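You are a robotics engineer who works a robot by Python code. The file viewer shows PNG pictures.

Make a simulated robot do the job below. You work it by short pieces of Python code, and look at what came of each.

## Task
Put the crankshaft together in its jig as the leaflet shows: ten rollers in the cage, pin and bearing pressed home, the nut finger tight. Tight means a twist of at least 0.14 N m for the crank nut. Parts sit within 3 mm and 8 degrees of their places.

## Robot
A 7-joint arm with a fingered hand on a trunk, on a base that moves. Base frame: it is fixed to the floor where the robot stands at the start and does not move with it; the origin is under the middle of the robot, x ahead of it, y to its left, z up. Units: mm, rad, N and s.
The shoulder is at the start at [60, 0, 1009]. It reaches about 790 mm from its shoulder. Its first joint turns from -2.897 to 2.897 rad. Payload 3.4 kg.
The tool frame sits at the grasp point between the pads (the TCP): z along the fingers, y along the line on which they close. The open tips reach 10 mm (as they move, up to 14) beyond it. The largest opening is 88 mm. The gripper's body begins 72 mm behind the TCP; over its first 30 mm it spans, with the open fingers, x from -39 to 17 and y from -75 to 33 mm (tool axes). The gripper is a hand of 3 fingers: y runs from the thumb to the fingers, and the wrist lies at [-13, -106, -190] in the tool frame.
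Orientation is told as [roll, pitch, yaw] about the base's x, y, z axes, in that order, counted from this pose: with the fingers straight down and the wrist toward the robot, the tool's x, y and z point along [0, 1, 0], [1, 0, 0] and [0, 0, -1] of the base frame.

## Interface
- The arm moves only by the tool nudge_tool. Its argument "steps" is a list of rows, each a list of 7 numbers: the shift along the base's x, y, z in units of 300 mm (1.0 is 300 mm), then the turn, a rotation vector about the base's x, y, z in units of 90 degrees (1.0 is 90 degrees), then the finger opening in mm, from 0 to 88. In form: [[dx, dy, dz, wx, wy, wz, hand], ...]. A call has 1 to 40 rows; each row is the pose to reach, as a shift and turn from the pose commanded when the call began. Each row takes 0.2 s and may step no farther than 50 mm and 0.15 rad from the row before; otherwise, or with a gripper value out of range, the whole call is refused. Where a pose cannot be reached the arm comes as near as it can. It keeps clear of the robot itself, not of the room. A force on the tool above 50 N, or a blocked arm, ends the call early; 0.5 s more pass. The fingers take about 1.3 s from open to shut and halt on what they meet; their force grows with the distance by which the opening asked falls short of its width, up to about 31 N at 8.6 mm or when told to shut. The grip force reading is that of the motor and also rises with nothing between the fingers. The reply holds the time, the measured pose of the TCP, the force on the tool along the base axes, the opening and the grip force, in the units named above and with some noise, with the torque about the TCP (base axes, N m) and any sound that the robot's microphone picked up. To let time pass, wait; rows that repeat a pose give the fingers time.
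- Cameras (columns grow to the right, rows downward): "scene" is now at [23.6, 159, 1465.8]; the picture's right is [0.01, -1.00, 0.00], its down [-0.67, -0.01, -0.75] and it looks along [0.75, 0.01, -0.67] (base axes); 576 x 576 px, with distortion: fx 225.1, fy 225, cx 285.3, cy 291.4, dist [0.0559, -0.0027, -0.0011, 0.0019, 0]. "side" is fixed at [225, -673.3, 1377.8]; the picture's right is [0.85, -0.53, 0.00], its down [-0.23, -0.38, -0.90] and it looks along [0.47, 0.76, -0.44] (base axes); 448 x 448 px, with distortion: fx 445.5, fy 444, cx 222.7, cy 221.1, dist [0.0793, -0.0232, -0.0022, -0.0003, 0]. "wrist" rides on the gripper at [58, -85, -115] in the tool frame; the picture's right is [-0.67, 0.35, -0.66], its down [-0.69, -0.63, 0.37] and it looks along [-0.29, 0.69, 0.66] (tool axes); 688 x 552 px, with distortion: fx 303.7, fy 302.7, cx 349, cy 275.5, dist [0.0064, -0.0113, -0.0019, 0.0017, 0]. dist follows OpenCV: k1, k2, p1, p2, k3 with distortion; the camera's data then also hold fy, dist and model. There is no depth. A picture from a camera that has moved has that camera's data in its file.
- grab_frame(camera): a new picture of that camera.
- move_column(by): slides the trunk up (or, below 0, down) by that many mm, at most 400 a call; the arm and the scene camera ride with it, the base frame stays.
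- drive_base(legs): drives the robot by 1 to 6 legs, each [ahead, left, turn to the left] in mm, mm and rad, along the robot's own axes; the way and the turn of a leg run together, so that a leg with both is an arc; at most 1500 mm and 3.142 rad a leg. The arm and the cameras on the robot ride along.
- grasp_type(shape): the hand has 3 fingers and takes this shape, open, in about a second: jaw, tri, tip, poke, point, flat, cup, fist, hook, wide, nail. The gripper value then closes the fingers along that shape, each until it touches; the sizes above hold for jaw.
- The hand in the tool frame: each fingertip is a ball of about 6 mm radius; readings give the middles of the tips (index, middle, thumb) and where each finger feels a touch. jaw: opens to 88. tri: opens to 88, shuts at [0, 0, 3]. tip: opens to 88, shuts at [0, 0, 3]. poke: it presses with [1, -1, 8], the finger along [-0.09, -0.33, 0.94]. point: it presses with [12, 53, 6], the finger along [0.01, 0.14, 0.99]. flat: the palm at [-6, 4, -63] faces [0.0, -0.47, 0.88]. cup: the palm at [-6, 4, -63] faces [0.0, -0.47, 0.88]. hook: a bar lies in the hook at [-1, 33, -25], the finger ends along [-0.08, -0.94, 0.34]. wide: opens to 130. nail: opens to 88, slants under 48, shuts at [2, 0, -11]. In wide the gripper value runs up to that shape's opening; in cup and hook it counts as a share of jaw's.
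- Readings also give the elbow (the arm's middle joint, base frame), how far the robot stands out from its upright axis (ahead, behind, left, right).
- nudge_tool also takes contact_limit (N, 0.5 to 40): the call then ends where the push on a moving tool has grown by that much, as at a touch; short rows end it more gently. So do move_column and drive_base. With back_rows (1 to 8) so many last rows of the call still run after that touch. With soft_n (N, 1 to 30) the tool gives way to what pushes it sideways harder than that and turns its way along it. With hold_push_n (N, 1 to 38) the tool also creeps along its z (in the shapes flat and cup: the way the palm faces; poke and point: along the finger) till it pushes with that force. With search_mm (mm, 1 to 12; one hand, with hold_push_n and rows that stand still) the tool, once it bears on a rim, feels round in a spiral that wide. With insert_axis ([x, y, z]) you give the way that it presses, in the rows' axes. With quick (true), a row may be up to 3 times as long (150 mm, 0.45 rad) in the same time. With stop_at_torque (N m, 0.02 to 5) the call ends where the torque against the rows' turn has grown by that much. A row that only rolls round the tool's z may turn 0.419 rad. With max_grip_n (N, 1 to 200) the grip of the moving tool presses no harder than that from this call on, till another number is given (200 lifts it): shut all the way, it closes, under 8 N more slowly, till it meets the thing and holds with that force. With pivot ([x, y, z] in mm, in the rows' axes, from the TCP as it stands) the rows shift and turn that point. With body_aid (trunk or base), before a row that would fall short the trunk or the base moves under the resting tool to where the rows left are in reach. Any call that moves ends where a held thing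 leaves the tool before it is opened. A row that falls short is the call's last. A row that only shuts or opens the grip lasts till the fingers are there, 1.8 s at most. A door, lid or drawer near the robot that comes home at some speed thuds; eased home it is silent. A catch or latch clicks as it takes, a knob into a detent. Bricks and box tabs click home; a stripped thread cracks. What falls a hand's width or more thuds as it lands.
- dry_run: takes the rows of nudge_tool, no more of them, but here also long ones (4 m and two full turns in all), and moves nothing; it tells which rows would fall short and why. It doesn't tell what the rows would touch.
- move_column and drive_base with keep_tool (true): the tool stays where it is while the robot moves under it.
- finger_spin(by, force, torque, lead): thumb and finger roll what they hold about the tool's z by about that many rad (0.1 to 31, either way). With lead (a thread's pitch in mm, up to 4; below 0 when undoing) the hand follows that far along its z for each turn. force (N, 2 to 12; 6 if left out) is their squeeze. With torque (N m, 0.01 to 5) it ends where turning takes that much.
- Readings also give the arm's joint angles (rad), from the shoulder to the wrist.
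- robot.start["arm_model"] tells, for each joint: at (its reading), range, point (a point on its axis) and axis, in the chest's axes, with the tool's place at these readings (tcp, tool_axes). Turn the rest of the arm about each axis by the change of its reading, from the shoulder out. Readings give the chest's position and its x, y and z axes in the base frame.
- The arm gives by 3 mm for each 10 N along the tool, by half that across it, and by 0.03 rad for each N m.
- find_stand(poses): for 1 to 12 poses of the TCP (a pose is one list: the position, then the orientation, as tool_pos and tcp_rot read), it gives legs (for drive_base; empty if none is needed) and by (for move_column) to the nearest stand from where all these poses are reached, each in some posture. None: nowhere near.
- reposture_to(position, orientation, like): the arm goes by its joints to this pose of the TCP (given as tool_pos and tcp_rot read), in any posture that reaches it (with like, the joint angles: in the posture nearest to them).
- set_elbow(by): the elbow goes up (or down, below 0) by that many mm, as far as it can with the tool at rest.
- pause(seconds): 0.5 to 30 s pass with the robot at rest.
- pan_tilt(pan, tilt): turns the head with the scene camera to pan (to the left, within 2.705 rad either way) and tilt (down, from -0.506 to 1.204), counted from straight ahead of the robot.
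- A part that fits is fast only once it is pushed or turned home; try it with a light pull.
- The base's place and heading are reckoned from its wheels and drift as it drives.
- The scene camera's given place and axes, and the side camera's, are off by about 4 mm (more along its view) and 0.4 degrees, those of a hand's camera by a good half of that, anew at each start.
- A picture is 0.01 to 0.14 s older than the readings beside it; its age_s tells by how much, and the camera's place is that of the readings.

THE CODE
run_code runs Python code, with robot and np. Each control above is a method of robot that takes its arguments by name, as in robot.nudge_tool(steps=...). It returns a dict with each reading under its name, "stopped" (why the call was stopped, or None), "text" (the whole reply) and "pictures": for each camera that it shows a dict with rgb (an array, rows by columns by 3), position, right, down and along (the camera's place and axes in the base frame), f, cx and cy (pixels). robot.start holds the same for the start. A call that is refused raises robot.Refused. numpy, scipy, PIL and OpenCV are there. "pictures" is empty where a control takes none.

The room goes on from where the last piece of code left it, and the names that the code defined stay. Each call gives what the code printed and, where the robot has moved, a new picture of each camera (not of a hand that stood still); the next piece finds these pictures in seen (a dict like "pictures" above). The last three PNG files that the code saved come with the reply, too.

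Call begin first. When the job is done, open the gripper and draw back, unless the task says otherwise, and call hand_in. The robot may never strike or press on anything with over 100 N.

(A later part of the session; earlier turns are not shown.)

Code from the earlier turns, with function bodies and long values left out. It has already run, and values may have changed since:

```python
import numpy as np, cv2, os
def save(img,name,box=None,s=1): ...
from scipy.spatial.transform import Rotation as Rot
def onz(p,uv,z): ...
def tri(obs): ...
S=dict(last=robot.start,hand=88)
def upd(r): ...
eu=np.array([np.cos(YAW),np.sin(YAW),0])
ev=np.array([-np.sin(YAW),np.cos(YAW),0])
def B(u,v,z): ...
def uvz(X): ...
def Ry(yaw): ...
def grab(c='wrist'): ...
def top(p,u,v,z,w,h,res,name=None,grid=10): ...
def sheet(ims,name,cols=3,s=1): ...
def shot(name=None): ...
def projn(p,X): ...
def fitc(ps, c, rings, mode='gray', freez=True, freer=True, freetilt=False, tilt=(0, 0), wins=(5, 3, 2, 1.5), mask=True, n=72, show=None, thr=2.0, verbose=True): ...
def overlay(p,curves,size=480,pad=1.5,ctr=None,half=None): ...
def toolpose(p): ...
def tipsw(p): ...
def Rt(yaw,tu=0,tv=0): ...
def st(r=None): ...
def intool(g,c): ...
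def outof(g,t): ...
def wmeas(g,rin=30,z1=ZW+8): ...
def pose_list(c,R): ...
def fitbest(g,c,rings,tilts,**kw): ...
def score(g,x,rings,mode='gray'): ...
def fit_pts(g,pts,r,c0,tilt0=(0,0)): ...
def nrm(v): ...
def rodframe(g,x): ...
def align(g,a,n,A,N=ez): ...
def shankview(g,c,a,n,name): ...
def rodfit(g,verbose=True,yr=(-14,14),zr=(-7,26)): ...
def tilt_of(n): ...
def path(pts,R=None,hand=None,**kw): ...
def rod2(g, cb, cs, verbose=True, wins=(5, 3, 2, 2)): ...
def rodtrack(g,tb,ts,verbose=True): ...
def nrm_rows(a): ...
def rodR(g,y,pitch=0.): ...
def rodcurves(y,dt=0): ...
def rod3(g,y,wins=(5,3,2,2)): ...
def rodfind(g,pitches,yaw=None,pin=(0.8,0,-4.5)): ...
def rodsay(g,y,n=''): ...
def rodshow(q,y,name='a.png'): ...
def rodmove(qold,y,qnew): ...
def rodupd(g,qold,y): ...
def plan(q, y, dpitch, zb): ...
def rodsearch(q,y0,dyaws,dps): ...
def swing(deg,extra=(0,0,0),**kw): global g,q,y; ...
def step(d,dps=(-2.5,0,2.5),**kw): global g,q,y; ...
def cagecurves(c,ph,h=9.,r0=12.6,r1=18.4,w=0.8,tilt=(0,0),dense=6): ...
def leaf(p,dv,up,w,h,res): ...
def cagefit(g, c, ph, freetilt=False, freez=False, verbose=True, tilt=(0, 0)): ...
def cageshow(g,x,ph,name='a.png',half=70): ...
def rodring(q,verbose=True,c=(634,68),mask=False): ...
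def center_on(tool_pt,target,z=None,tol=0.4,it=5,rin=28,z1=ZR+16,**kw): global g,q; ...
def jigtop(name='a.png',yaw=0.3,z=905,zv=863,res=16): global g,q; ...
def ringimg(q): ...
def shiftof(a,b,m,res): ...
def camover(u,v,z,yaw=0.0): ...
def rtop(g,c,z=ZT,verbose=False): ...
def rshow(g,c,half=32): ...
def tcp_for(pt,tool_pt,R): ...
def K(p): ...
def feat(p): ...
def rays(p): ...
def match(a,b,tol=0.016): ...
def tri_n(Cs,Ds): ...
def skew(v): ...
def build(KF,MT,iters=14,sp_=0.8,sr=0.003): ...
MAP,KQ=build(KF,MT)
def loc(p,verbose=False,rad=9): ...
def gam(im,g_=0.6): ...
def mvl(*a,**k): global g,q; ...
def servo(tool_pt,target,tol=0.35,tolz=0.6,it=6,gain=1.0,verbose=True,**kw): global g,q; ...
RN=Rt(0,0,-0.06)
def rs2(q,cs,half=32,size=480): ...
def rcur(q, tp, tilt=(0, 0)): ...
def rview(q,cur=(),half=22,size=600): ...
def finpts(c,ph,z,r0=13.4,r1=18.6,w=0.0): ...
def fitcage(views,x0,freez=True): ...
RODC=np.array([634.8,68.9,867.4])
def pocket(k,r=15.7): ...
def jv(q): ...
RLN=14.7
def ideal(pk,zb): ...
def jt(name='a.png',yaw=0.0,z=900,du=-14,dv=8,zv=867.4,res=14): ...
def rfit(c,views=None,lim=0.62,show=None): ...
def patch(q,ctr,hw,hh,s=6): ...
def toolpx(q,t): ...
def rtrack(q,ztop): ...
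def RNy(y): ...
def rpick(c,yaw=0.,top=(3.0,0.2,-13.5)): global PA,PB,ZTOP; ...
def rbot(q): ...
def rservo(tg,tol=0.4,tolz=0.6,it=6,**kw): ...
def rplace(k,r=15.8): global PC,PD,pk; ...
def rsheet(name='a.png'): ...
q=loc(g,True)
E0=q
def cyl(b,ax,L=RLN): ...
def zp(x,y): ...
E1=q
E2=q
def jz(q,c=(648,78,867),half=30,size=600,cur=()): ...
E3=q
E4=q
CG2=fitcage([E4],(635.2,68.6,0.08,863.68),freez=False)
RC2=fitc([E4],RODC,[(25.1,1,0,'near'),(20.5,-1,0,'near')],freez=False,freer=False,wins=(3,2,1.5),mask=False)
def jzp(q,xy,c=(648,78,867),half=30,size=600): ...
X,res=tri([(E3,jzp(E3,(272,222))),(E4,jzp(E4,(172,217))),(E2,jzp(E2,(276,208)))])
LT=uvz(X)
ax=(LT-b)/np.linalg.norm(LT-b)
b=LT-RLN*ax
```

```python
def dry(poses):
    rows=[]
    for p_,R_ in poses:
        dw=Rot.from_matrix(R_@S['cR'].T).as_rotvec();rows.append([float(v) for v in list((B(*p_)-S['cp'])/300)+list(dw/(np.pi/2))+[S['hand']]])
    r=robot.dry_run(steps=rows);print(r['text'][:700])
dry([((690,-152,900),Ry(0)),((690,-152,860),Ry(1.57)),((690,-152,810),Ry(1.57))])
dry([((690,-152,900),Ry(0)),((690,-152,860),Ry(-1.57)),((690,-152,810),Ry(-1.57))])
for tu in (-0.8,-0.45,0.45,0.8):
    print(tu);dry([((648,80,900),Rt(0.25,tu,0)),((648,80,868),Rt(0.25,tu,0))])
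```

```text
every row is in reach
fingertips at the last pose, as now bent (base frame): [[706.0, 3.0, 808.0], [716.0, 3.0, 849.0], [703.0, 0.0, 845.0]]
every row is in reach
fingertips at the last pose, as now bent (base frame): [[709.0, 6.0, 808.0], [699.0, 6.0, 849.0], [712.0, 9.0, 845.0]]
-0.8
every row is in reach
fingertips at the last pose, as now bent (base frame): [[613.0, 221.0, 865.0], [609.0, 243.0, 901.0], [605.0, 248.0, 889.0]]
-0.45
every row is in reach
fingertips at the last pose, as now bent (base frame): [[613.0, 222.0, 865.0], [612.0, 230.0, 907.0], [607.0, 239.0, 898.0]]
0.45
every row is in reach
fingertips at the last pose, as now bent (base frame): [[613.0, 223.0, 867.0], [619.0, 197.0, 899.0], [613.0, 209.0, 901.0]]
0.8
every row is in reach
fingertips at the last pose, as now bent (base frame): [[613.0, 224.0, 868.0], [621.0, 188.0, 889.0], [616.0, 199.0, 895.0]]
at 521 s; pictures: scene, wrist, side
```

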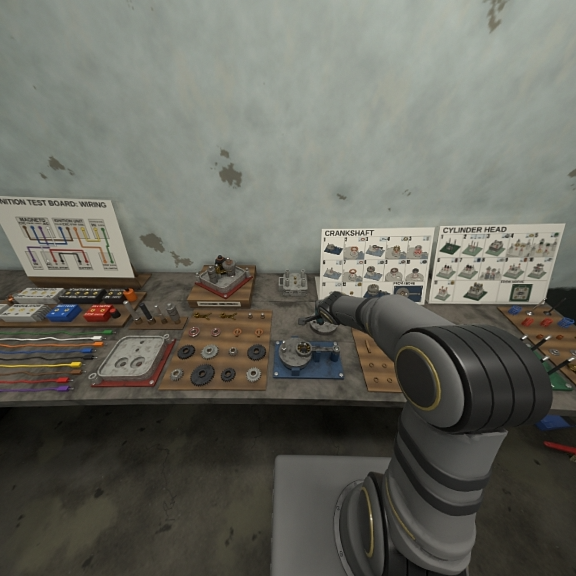

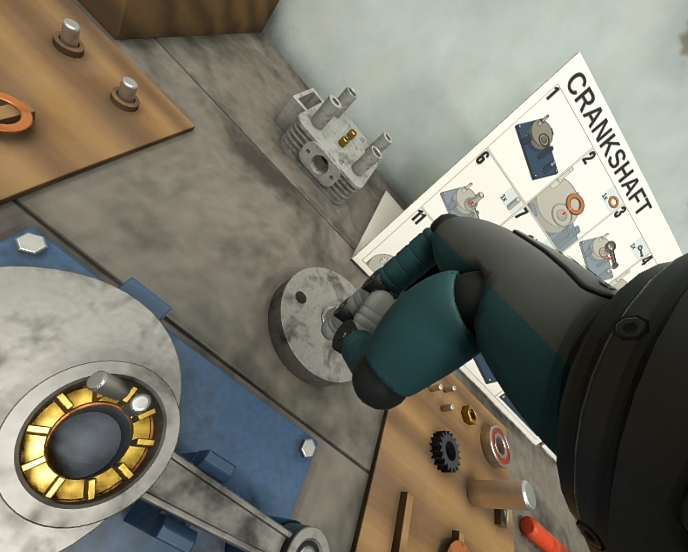

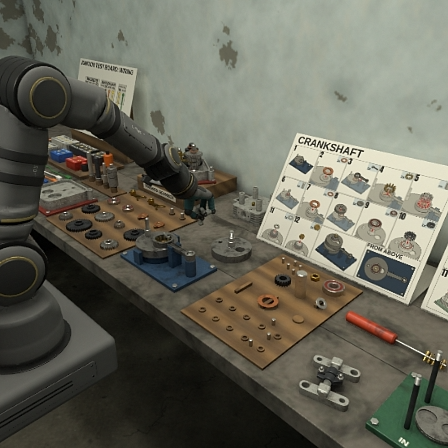

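```python
mvl(d=(0,0,15))
r=upd(robot.grasp_type(shape='nail'));S['hand']=88
mvl((700,-120,905),RNy(0.7),hand=14,max_grip_n=20)
R_=RNy(1.57);NP=np.array([2.3,0,-4.3])
mvl(tcp_for((690,-152.05,835),NP,R_),R_);print(q['nin'],q['sig'])
ims=[]
for dz in (1.0,-0.3,-1.3,-2.3,-3.5,-5.5):
    e=servo(NP,(690,-152.05,813.7+dz),tol=0.6,tolz=0.35,it=6,gain=0.85,verbose=False,step=6,contact_limit=2)
    z=outof(q,NP)[2]-813.7
    mvl(hand=0,max_grip_n=2,hold=4);L=S['last'];tp=np.array(L['fingertips'])
    print('nail z rel top %.1f'%z,'gap',L['finger_gap'],'grip',L['grip_force'],'tips',tp[0],tp[2],'touch',L.get('touch'),'F',L.get('mean force'))
    ims.append(rview(q,half=28,size=420))
    mvl(hand=14,max_grip_n=20)
sheet(ims,'a.png',3)
mvl(d=(0,0,25),step=10)
```

```text
loc in 4/4 sig 1.26 d [ 0.62 -0.72 -1.06]
4 1.2587209899267844
loc in 5/5 sig 1.14 d [ 0.81 -0.26 -0.39]
loc in 4/4 sig 1.00 d [-0.54  0.45 -0.1 ]
loc in 3/3 sig 1.29 d [ 0.05 -0.33  0.17]
loc in 3/3 sig 1.05 d [ 0.32 -0.23  0.46]
loc in 2/2 sig 1.28 d [-0.21 -0.47 -0.07]
loc in 3/3 sig 1.28 d [-0.23 -0.35 -0.08]
nail z rel top 0.7 gap 0.0 grip 2.0 tips [ 3.   2.8 -9.9] [  2.2  -6.9 -11.7] touch None F [-0.08, -0.05, 0.11]
loc in 3/3 sig 1.28 d [ 0.01 -0.34 -0.09]
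loc in 3/3 sig 1.05 d [ 0.08 -0.3  -0.13]
loc in 5/5 sig 0.95 d [-0.23 -0.79 -1.45]
loc in 3/3 sig 1.28 d [ 0.66 -1.02  0.19]
loc in 2/3 sig 1.30 d [ 0.22 -0.62 -0.12]
loc in 4/4 sig 1.04 d [ 0.79 -0.25 -0.06]
loc in 3/3 sig 1.08 d [-0.08 -0.47  0.24]
loc in 4/4 sig 1.07 d [ 1.07 -0.26 -0.35]
nail z rel top 0.4 gap 0.2 grip 2.5 tips [  3.7   4.1 -10.3] [  2.4  -5.8 -11.8] touch None F [-0.01, 0.3, 0.22]
loc in 3/3 sig 1.07 d [ 0.68 -0.3  -0.13]
loc in 3/4 sig 1.25 d [ 0.51 -0.72 -0.17]
loc in 5/5 sig 0.90 d [ 0.3  -0.74 -0.23]
nail z rel top -1.5 gap 3.1 grip 1.2 tips [  2.6   7.  -10.4] [  1.8 -10.6 -11. ] touch [[-1.2, 3.1, -4.9], None, [-1.8, -5.3, -5.1]] F [-0.29, 0.08, 0.25]
loc in 4/4 sig 1.04 d [ 0.71 -0.45 -0.23]
loc in 4/4 sig 1.04 d [ 0.85 -0.24 -0.35]
loc in 2/2 sig 1.33 d [ 0.15 -0.68 -0.19]
loc in 2/2 sig 1.35 d [ 0.09 -0.58 -0.14]
nail z rel top -2.4 gap 3.9 grip 1.8 tips [  2.4   6.8 -10.5] [  1.8  -9.9 -11.7] touch [[0.1, 2.8, -5.7], None, [-1.3, -5.4, -5.6]] F [-0.04, 0.61, 0.68]
loc in 3/3 sig 1.23 d [ 0.48 -0.4  -0.4 ]
loc in 2/2 sig 1.34 d [ 0.16 -0.72 -0.24]
loc in 2/2 sig 1.31 d [ 0.1  -0.46 -0.29]
loc in 2/2 sig 1.31 d [ 0.34 -0.63 -0.21]
loc in 2/2 sig 1.32 d [ 0.53 -0.69 -0.09]
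loc in 1/1 sig 1.41 d [ 0.44 -0.77 -0.12]
nail z rel top -3.4 gap 4.2 grip 1.8 tips [ 2.9  5.8 -8.9] [  2.4 -10.4 -11.6] touch [[3.0, 2.2, -7.1], None, [1.2, -5.9, -8.2]] F [-0.06, 0.62, -0.03]
loc in 2/2 sig 1.33 d [ 0.46 -0.61 -0.07]
loc in 2/2 sig 1.33 d [-0.06 -0.27  0.05]
loc in 2/2 sig 1.32 d [-0.07 -0.23  0.03]
nail z rel top -5.4 gap 4.9 grip 1.8 tips [ 2.7  7.  -9.7] [  1.3 -10.9 -12.1] touch [[3.5, 1.8, -8.7], None, [1.8, -5.6, -9.7]] F [-0.13, 0.52, 0.42]
loc in 2/2 sig 1.33 d [-0.08 -0.2   0.11]
loc in 7/8 sig 0.85 d [0.79 0.11 0.53]
at 563 s; pictures: scene, wrist, side, a.png
```

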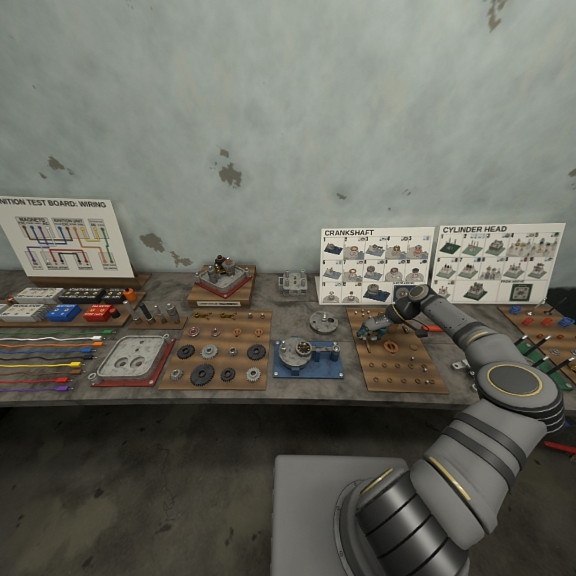

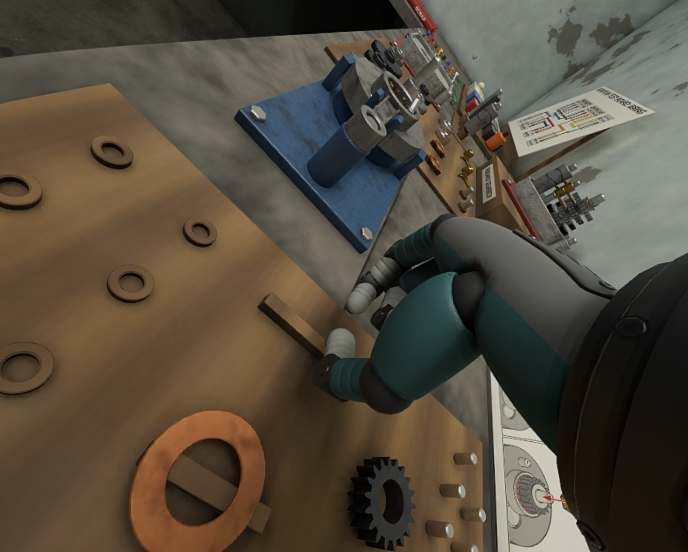

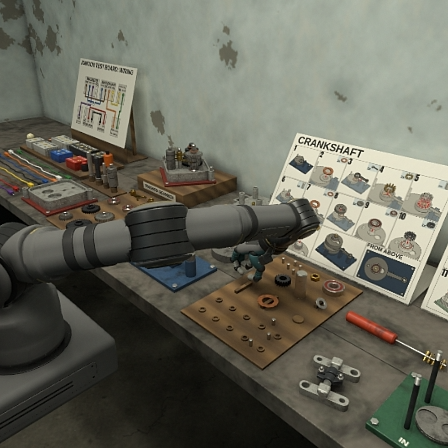

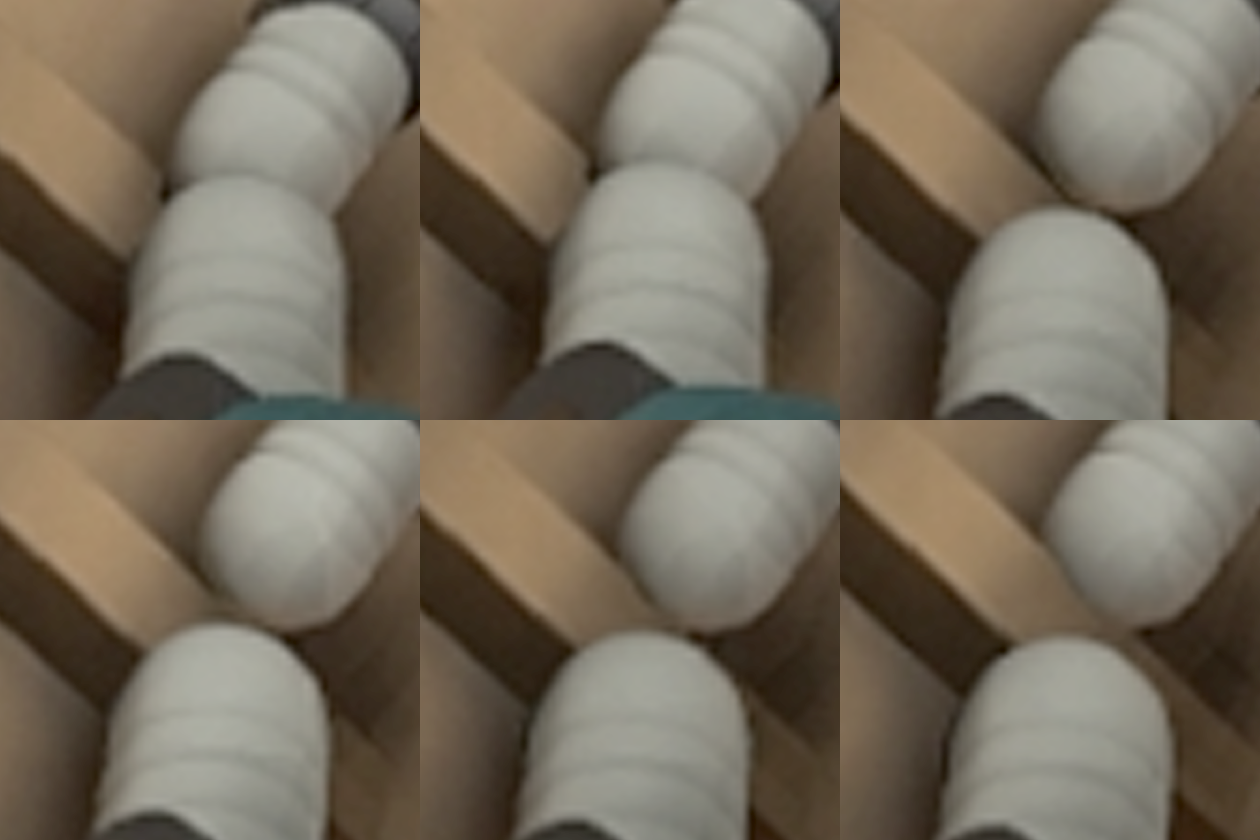

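```python
mvl(d=(0,0,60))
mvl((700,-60,905),RN)
jt('b.png');E5=q
NP=np.array([2.4,-0.6,-4.6])
def Rlean(yaw,al):  # tilt al about the pinch line; al>0 leans the hand toward -v
    return Rot.from_rotvec(al*(np.cos(yaw)*eu+np.sin(yaw)*ev)).as_matrix()@RNy(yaw)
RLN=14.0
b=np.array([649.6,73.0,862.5]);ax=(LT-b)/np.linalg.norm(LT-b);b=LT-RLN*ax;print(b,ax,np.degrees(np.arccos(ax[2])),np.degrees(np.arctan2(ax[1],ax[0])))
mvl(tcp_for((648,72,895),NP,RNy(0.23)),RNy(0.23));E6=q
sheet([jz(E5,cur=cyl(b,ax,RLN)),jz(E6,cur=cyl(b,ax,RLN)),jz(E2,cur=cyl(b,ax,RLN))],'a.png',3);print(q['nin'],q['sig'])
```

```text
loc in 23/27 sig 0.65 d [ 1.34 -0.   -0.49]
[649.62  72.94 862.44] [-0.17  0.73  0.67] 48.30402637318669 103.25339965268773
278 0.07891040969138949
at 570 s; pictures: scene, wrist, side, b.png, a.png
```

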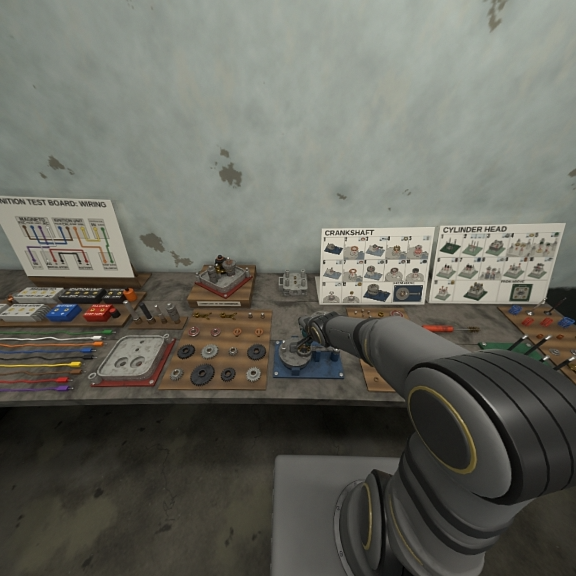

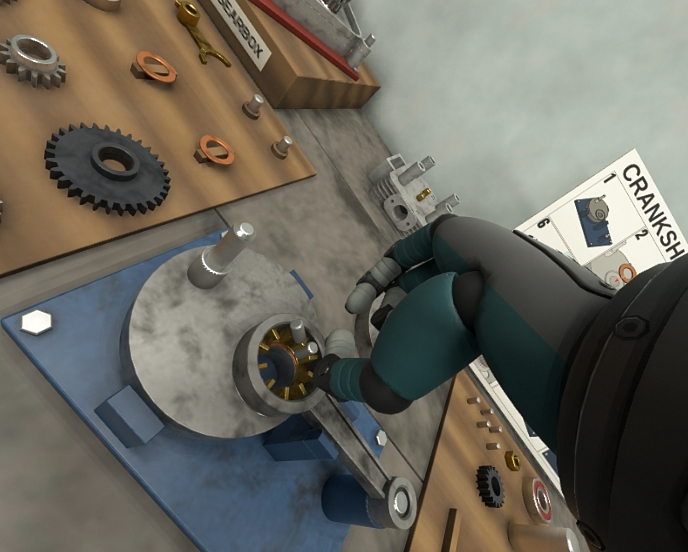

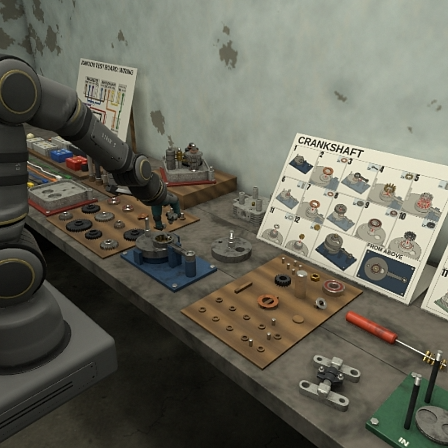

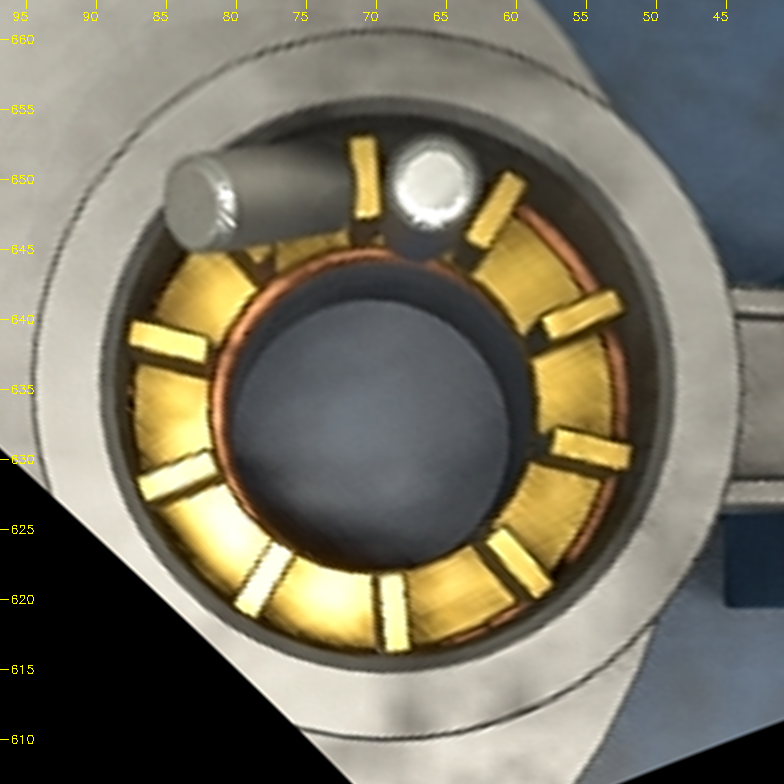

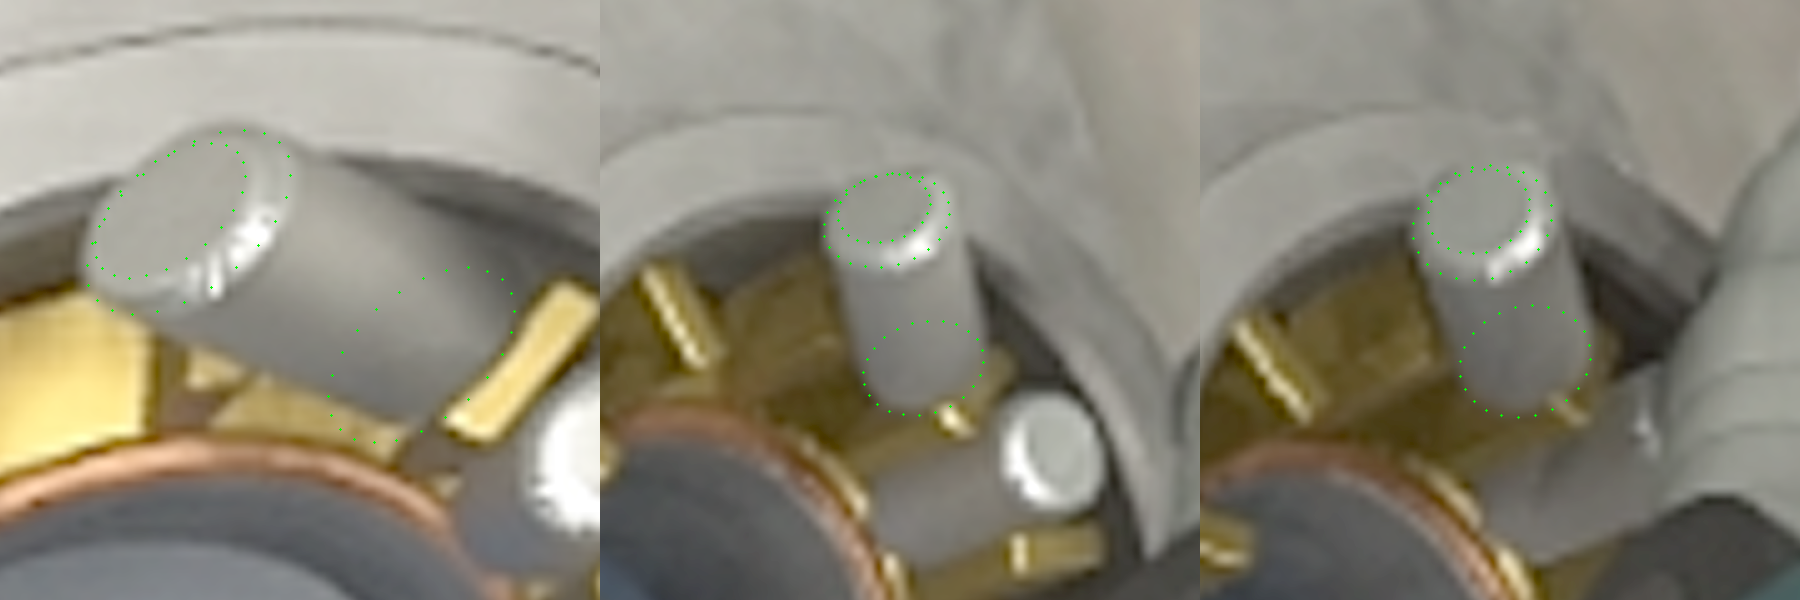

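```python
NP=np.array([2.4,0,-4.6]);YL=0.27
b=np.array([650.0,73.0,862.5]);ax=(LT-b)/np.linalg.norm(LT-b);b=LT-RLN*ax
P0=LT-3.3*ax;print(P0)
R_=Rlean(YL,-0.17)
mvl(tcp_for(P0+[0,0,20],NP,R_),R_)
servo(NP,P0+[0,0,10],tol=0.8,tolz=1.5,it=3,step=5)
mvl(d=P0+[0,0,1.5]-outof(q,NP),step=3,contact_limit=1)
e=servo(NP,P0,tol=0.35,tolz=0.35,it=8,gain=0.8,contact_limit=1.5);F0=q;st()
def nails(q):
    tp=np.array(q['tips']);t0,tR=toolpose(q);o=[]
    for t,s in ((tp[0],-1),(tp[2],1)): o.append(t0+np.array([[t[0]+x,t[1]+s*4.7,-4.6] for x in np.linspace(-3.7,3.7,8)])@tR.T)
    return o
sheet([jz(q,cur=cyl(b,ax,RLN)+nails(q),size=700)],'a.png',1)
```

```text
[647.87  80.72 869.57]
  err [ -0.01  -0.35 -10.37] sig 0.08
  err [-0.14 -0.69 -0.83] sig 0.08
  err [-0.18 -0.36  0.01] sig 0.09
  err [0.19 0.09 0.21] sig 0.08
t 573.9 gap 13.9 grip 0.1 tips [[1.6, 13.1, -9.9], [-8.3, -3.3, -39.4], [1.7, -12.1, -10.9]] touch None F [0.29, -0.2, 0.07] T [-0.02, 0.0, -0.02] stop None
at 574 s; pictures: scene, wrist, side, a.png
```

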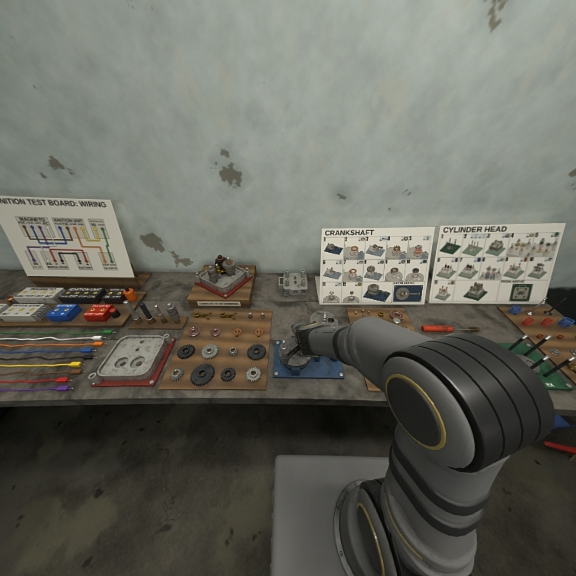

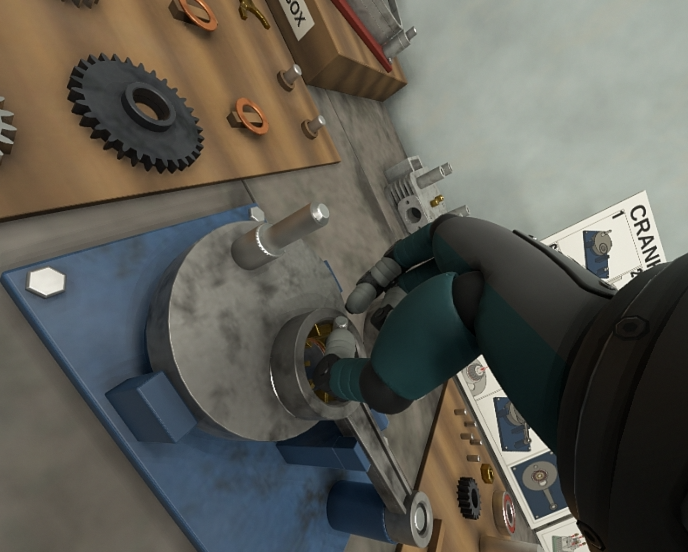

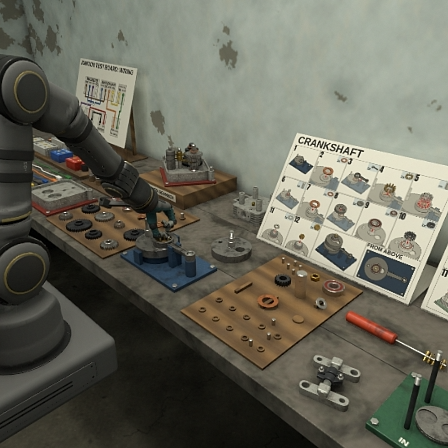

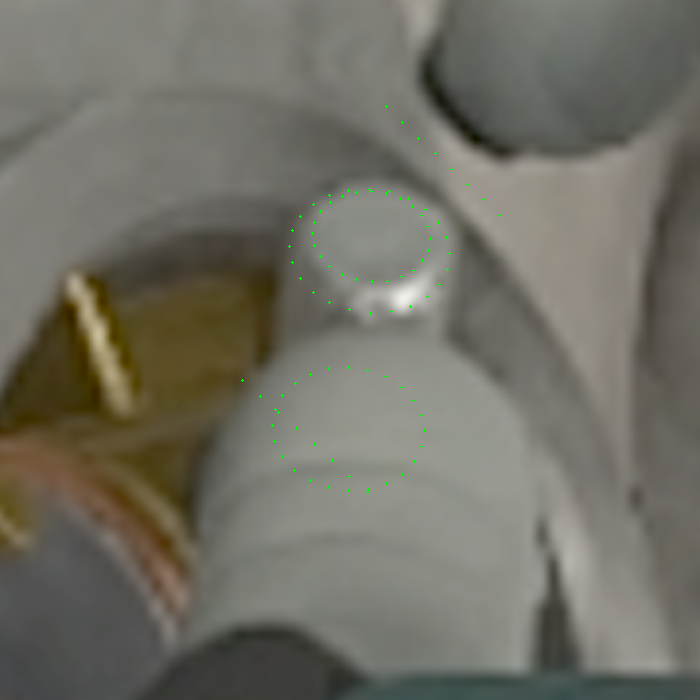

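```python
mvl(hand=0,max_grip_n=2.5,hold=4);F1=q;st()
print([outof(q,t) for t in (S['last'].get('touch') or []) if t])
sheet([jz(F0,cur=cyl(b,ax,RLN),size=700),jz(q,cur=cyl(b,ax,RLN),size=700)],'a.png',2)
```

```text
t 575.7 gap 0.1 grip 2.3 tips [[2.6, 2.9, -11.2], [-8.3, -2.5, -44.3], [2.0, -8.6, -11.7]] touch [[5.6, 0.0, -5.7], None, [6.2, -6.1, -5.9]] F [-0.23, -0.42, 0.2] T [0.05, -0.01, -0.03] stop None
[array([646.71,  83.72, 870.15]), array([640.68,  82.62, 869.87])]
at 576 s; pictures: scene, wrist, side, a.png
```

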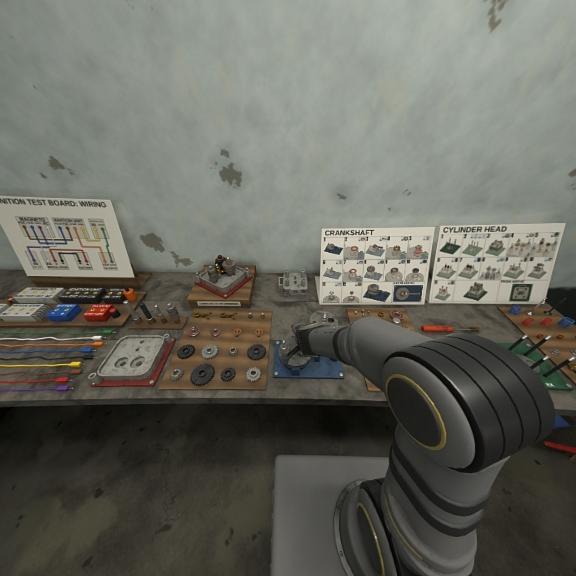

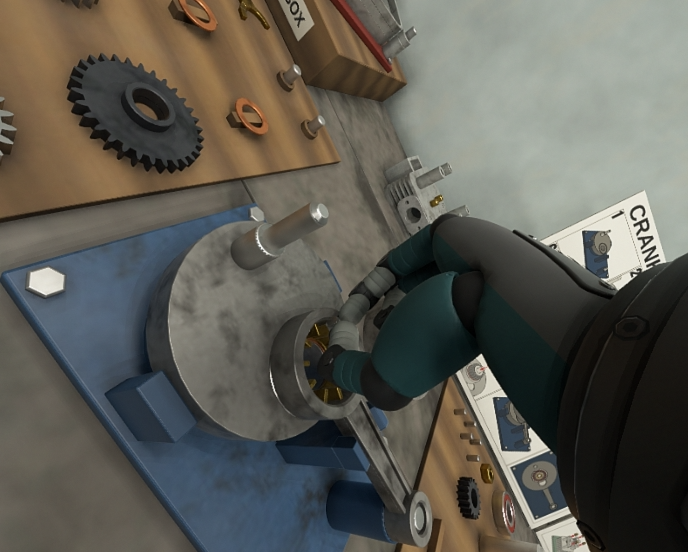

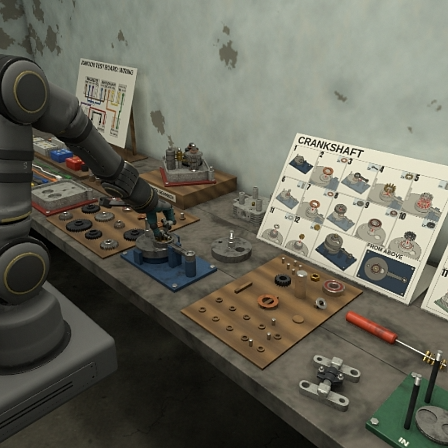

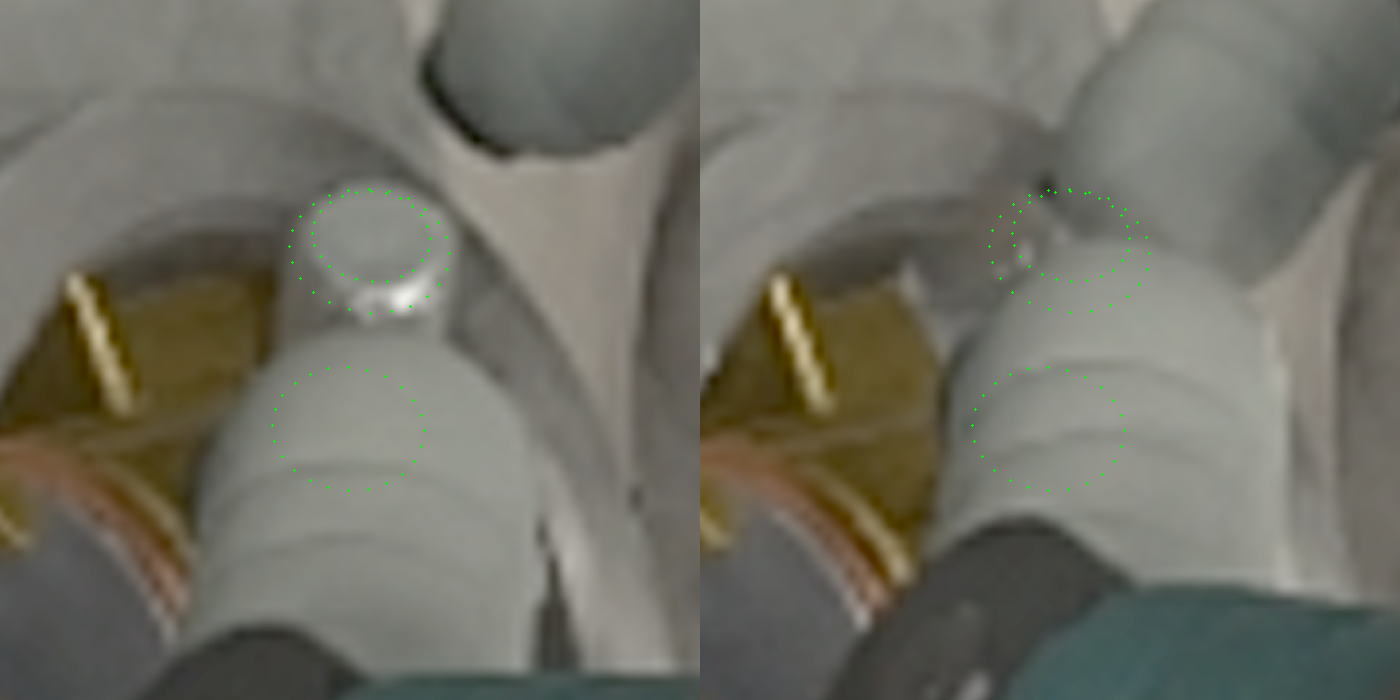

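```python
frames=[shot() for i in range(6)]
avg=dict(q);avg['rgb']=np.mean([f_['rgb'] for f_ in frames],0).astype(np.uint8)
def enh(im,lo=2,hi=98):
    a=im.astype(float);l,h=np.percentile(a,[lo,hi]);return (255*np.clip((a-l)/(h-l),0,1)**0.8).astype(np.uint8)
ctr=projn(q,B(644,82,867))
i1=enh(overlay(avg,[np.zeros((1,3))],size=800,half=26,ctr=ctr))
CG3=CG2.copy()
i2=enh(overlay(avg,[finpts(CG3[:2],CG3[2],CG3[3],w=s_).reshape(-1,3) for s_ in (-.9,.9)]+ideal((643.7,83.2),858),size=800,half=26,ctr=ctr))
sheet([i1,i2],'a.png',2);print(ctr);st()
sd=grab('side');save(sd['rgb'],'b.png',(135,205,205,265),12)
sc=grab('scene');save(sc['rgb'],'c.png',(275,320,335,375),14)
```

```text
[330.49 327.18]
t 575.7 gap 0.1 grip 2.3 tips [[2.6, 2.9, -11.2], [-8.3, -2.5, -44.3], [2.0, -8.6, -11.7]] touch [[5.6, 0.0, -5.7], None, [6.2, -6.1, -5.9]] F [-0.23, -0.42, 0.2] T [0.05, -0.01, -0.03] stop None
at 576 s; pictures: a.png, b.png, c.png
```

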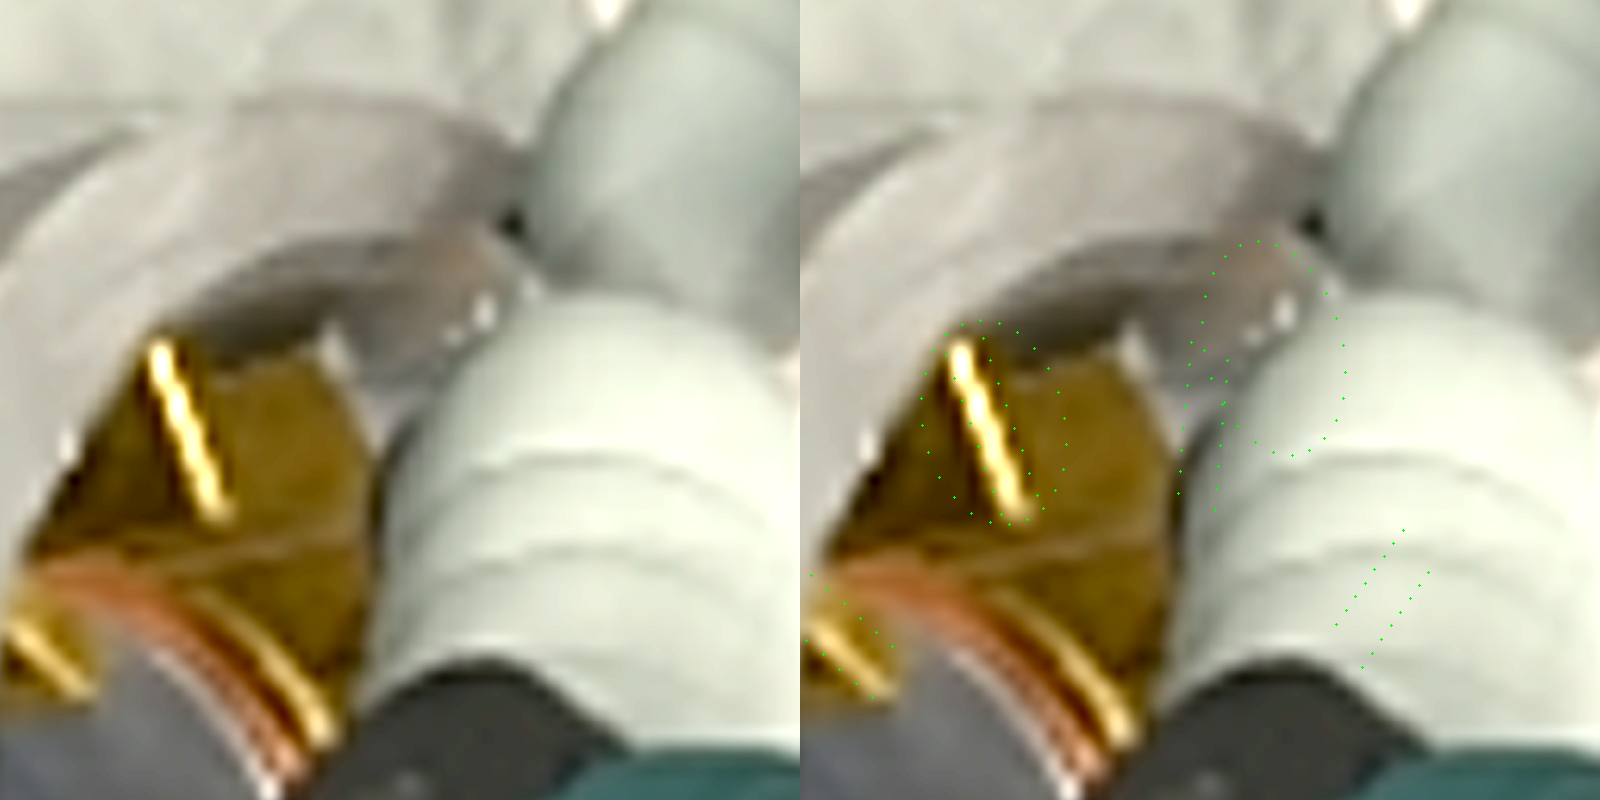

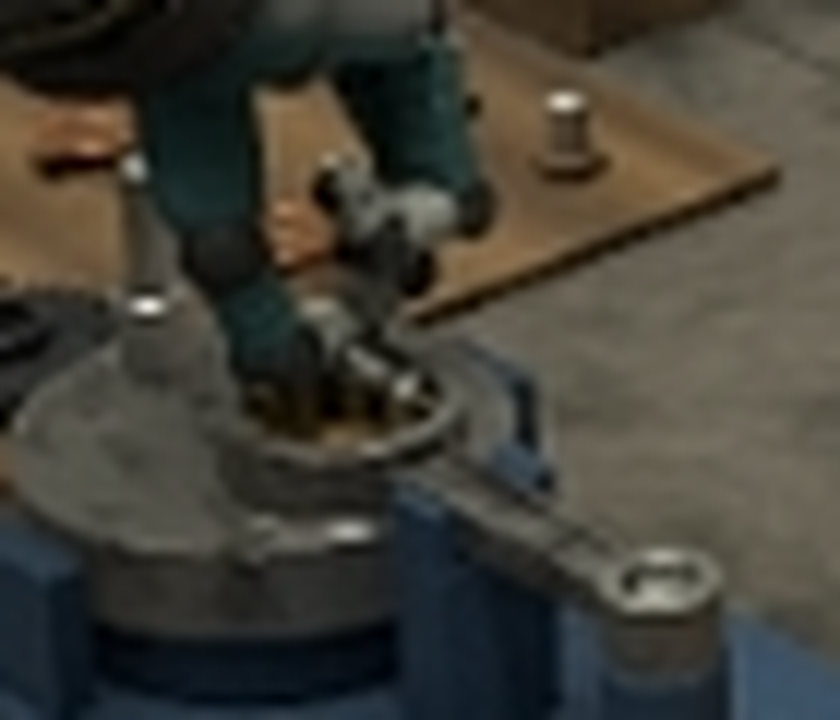

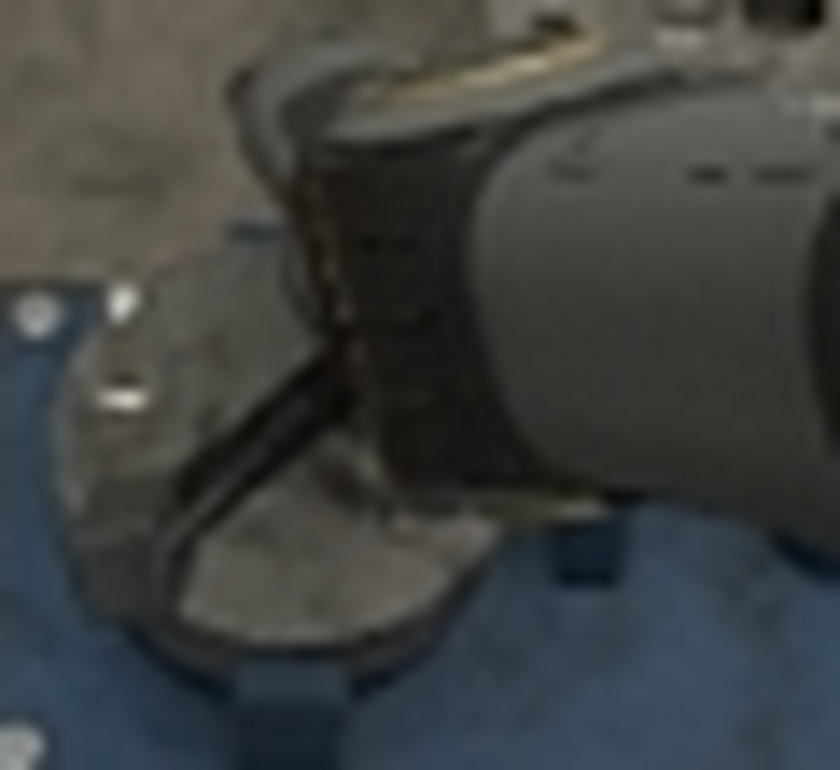

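```python
def zq(x,y): return ctr+(np.array([x,y])-400)/15.385
ims=[]
for zt,hd,tl in ((869.5,120,60),(868.5,125,68),(870.5,120,55),(867.5,125,80)):
    t=uvz(onz(q,zq(415,300),zt));a_=np.array([np.cos(np.radians(hd))*np.sin(np.radians(tl)),np.sin(np.radians(hd))*np.sin(np.radians(tl)),np.cos(np.radians(tl))]);b_=t-RLN*a_
    print(zt,hd,tl,'t',t,'b',b_,'r_t %.1f r_b %.1f'%(np.hypot(*(t[:2]-RC2[:2])),np.hypot(*(b_[:2]-RC2[:2]))),'top in tool',intool(q,t))
    ims.append(enh(overlay(avg,cyl(b_,a_,RLN)+[np.array([B(*outof(q,t_)) for t_ in S['last']['touch'] if t_])],size=600,half=20,ctr=ctr+[2,-3])))
sheet(ims,'a.png',2)
```

```text
869.5 120 60 t [644.1   85.08 869.5 ] b [650.16  74.58 862.5 ] r_t 18.2 r_b 15.9 top in tool [ 7.69 -2.16 -5.53]
868.5 125 68 t [645.21  84.66 868.5 ] b [652.66  74.03 863.26] r_t 18.4 r_b 18.1 top in tool [ 7.16 -1.28 -4.37]
870.5 120 55 t [642.99  85.51 870.5 ] b [648.72  75.58 862.47] r_t 18.0 r_b 15.0 top in tool [ 8.23 -3.05 -6.69]
867.5 125 80 t [646.32  84.23 867.5 ] b [654.23  72.94 865.07] r_t 18.7 r_b 19.4 top in tool [ 6.62 -0.39 -3.21]
at 576 s; pictures: a.png
```

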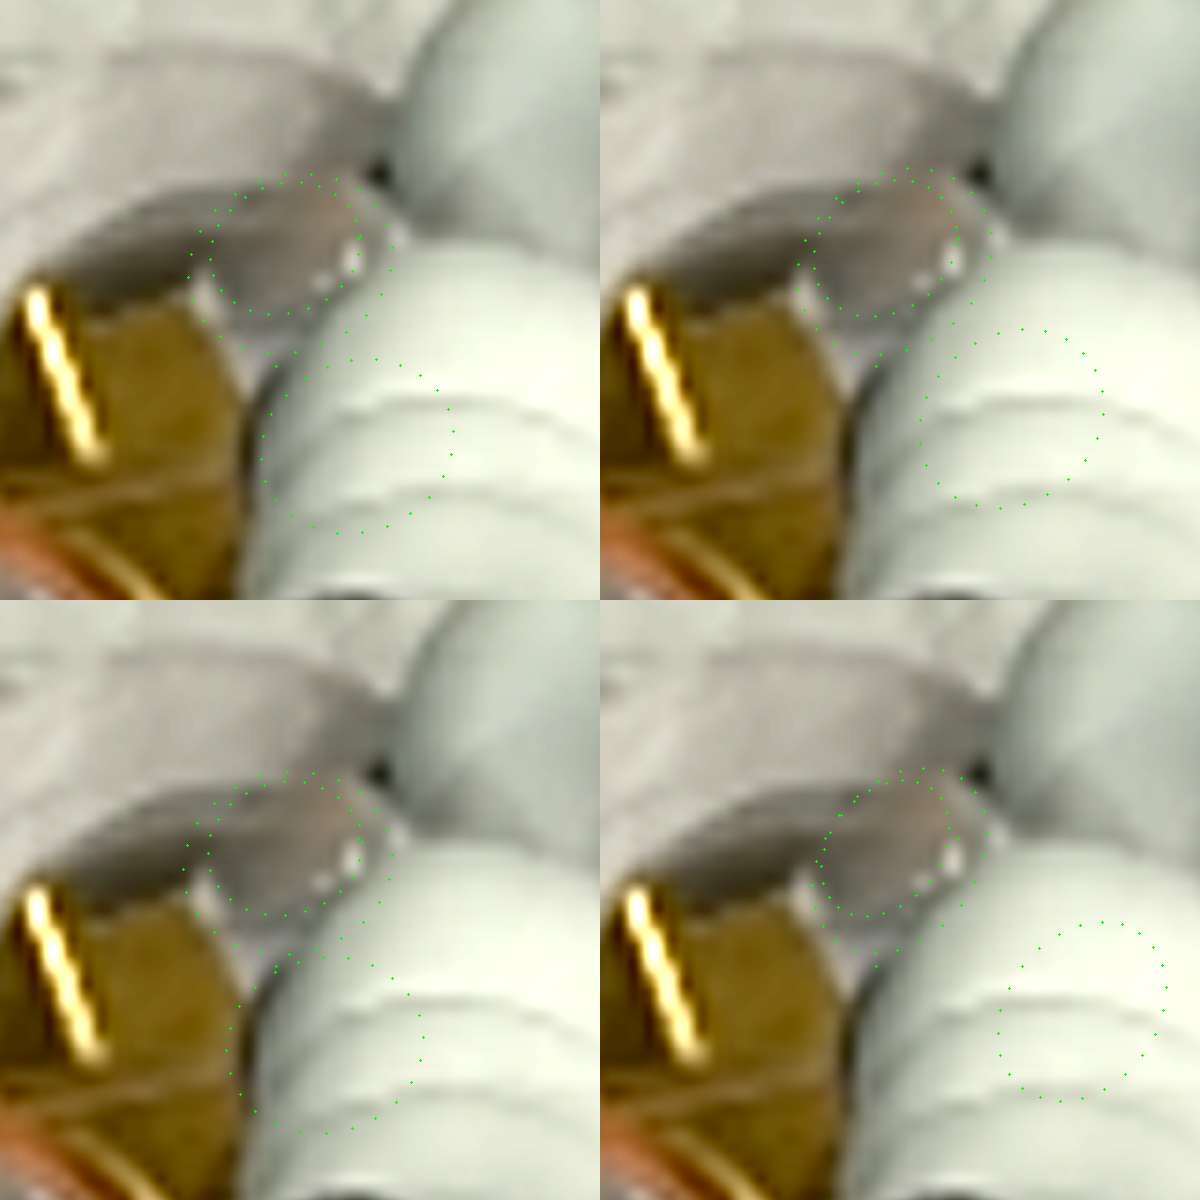

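```python
b0=np.array([649.2,73.1,865.0]);kax=np.array([np.cos(np.radians(23)),np.sin(np.radians(23)),0])
TP0=uvz(toolpose(q)[0]);TR0=toolpose(q)[1];TCMD0=S['cR'].copy()
tdir=np.array([-np.sin(np.radians(21.8)),np.cos(np.radians(21.8)),0]);pc=np.array([649.55,75.25,863.7])
def bth(th):
    s=np.interp(th,[0,10,25,35,45,55,71],[0,-0.15,-0.64,-1.3,-1.9,-2.0,-1.9]);z=np.interp(th,[0,10,25,35,45,55,71],[-1.5,-1.1,-0.8,-0.7,-0.3,0.4,1.3])
    base=pc+s*tdir+[0,0,z];off=b0-(pc-1.9*tdir+[0,0,1.3]);return base+off*np.clip((th-25)/46,0,1)
def swing(th):
    Rb=Rot.from_rotvec(kax*np.radians(71-th)).as_matrix();Rw=Rot.from_rotvec(B(*kax)*np.radians(71-th)).as_matrix()
    return bth(th)+Rb@(TP0-b0),Rw@TR0
def doswing(th):
    p_,R_=swing(th);mvl(d=p_-uvz(toolpose(q)[0]),R=R_,step=1.5,astep=0.04)
    L=S['last'];print(th,'pos err',p_-uvz(toolpose(q)[0]),'gap',L['finger_gap'],'touch',L.get('touch'),'F',L['ft_force'],'sig %.2f'%q['sig'])
    return enh(overlay(q,[np.zeros((1,3))],size=600,half=26,ctr=np.array([332.,324.])))
i0=enh(overlay(q,[np.zeros((1,3))],size=600,half=26,ctr=np.array([332.,324.])))
i1=doswing(59)
sheet([i0,i1],'a.png',2)
```

```text
59 pos err [ 0.06  0.04 -0.87] gap 0.1 touch None F [-0.2, 0.6, -0.1] sig 0.10
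at 577 s; pictures: scene, wrist, side, a.png
```

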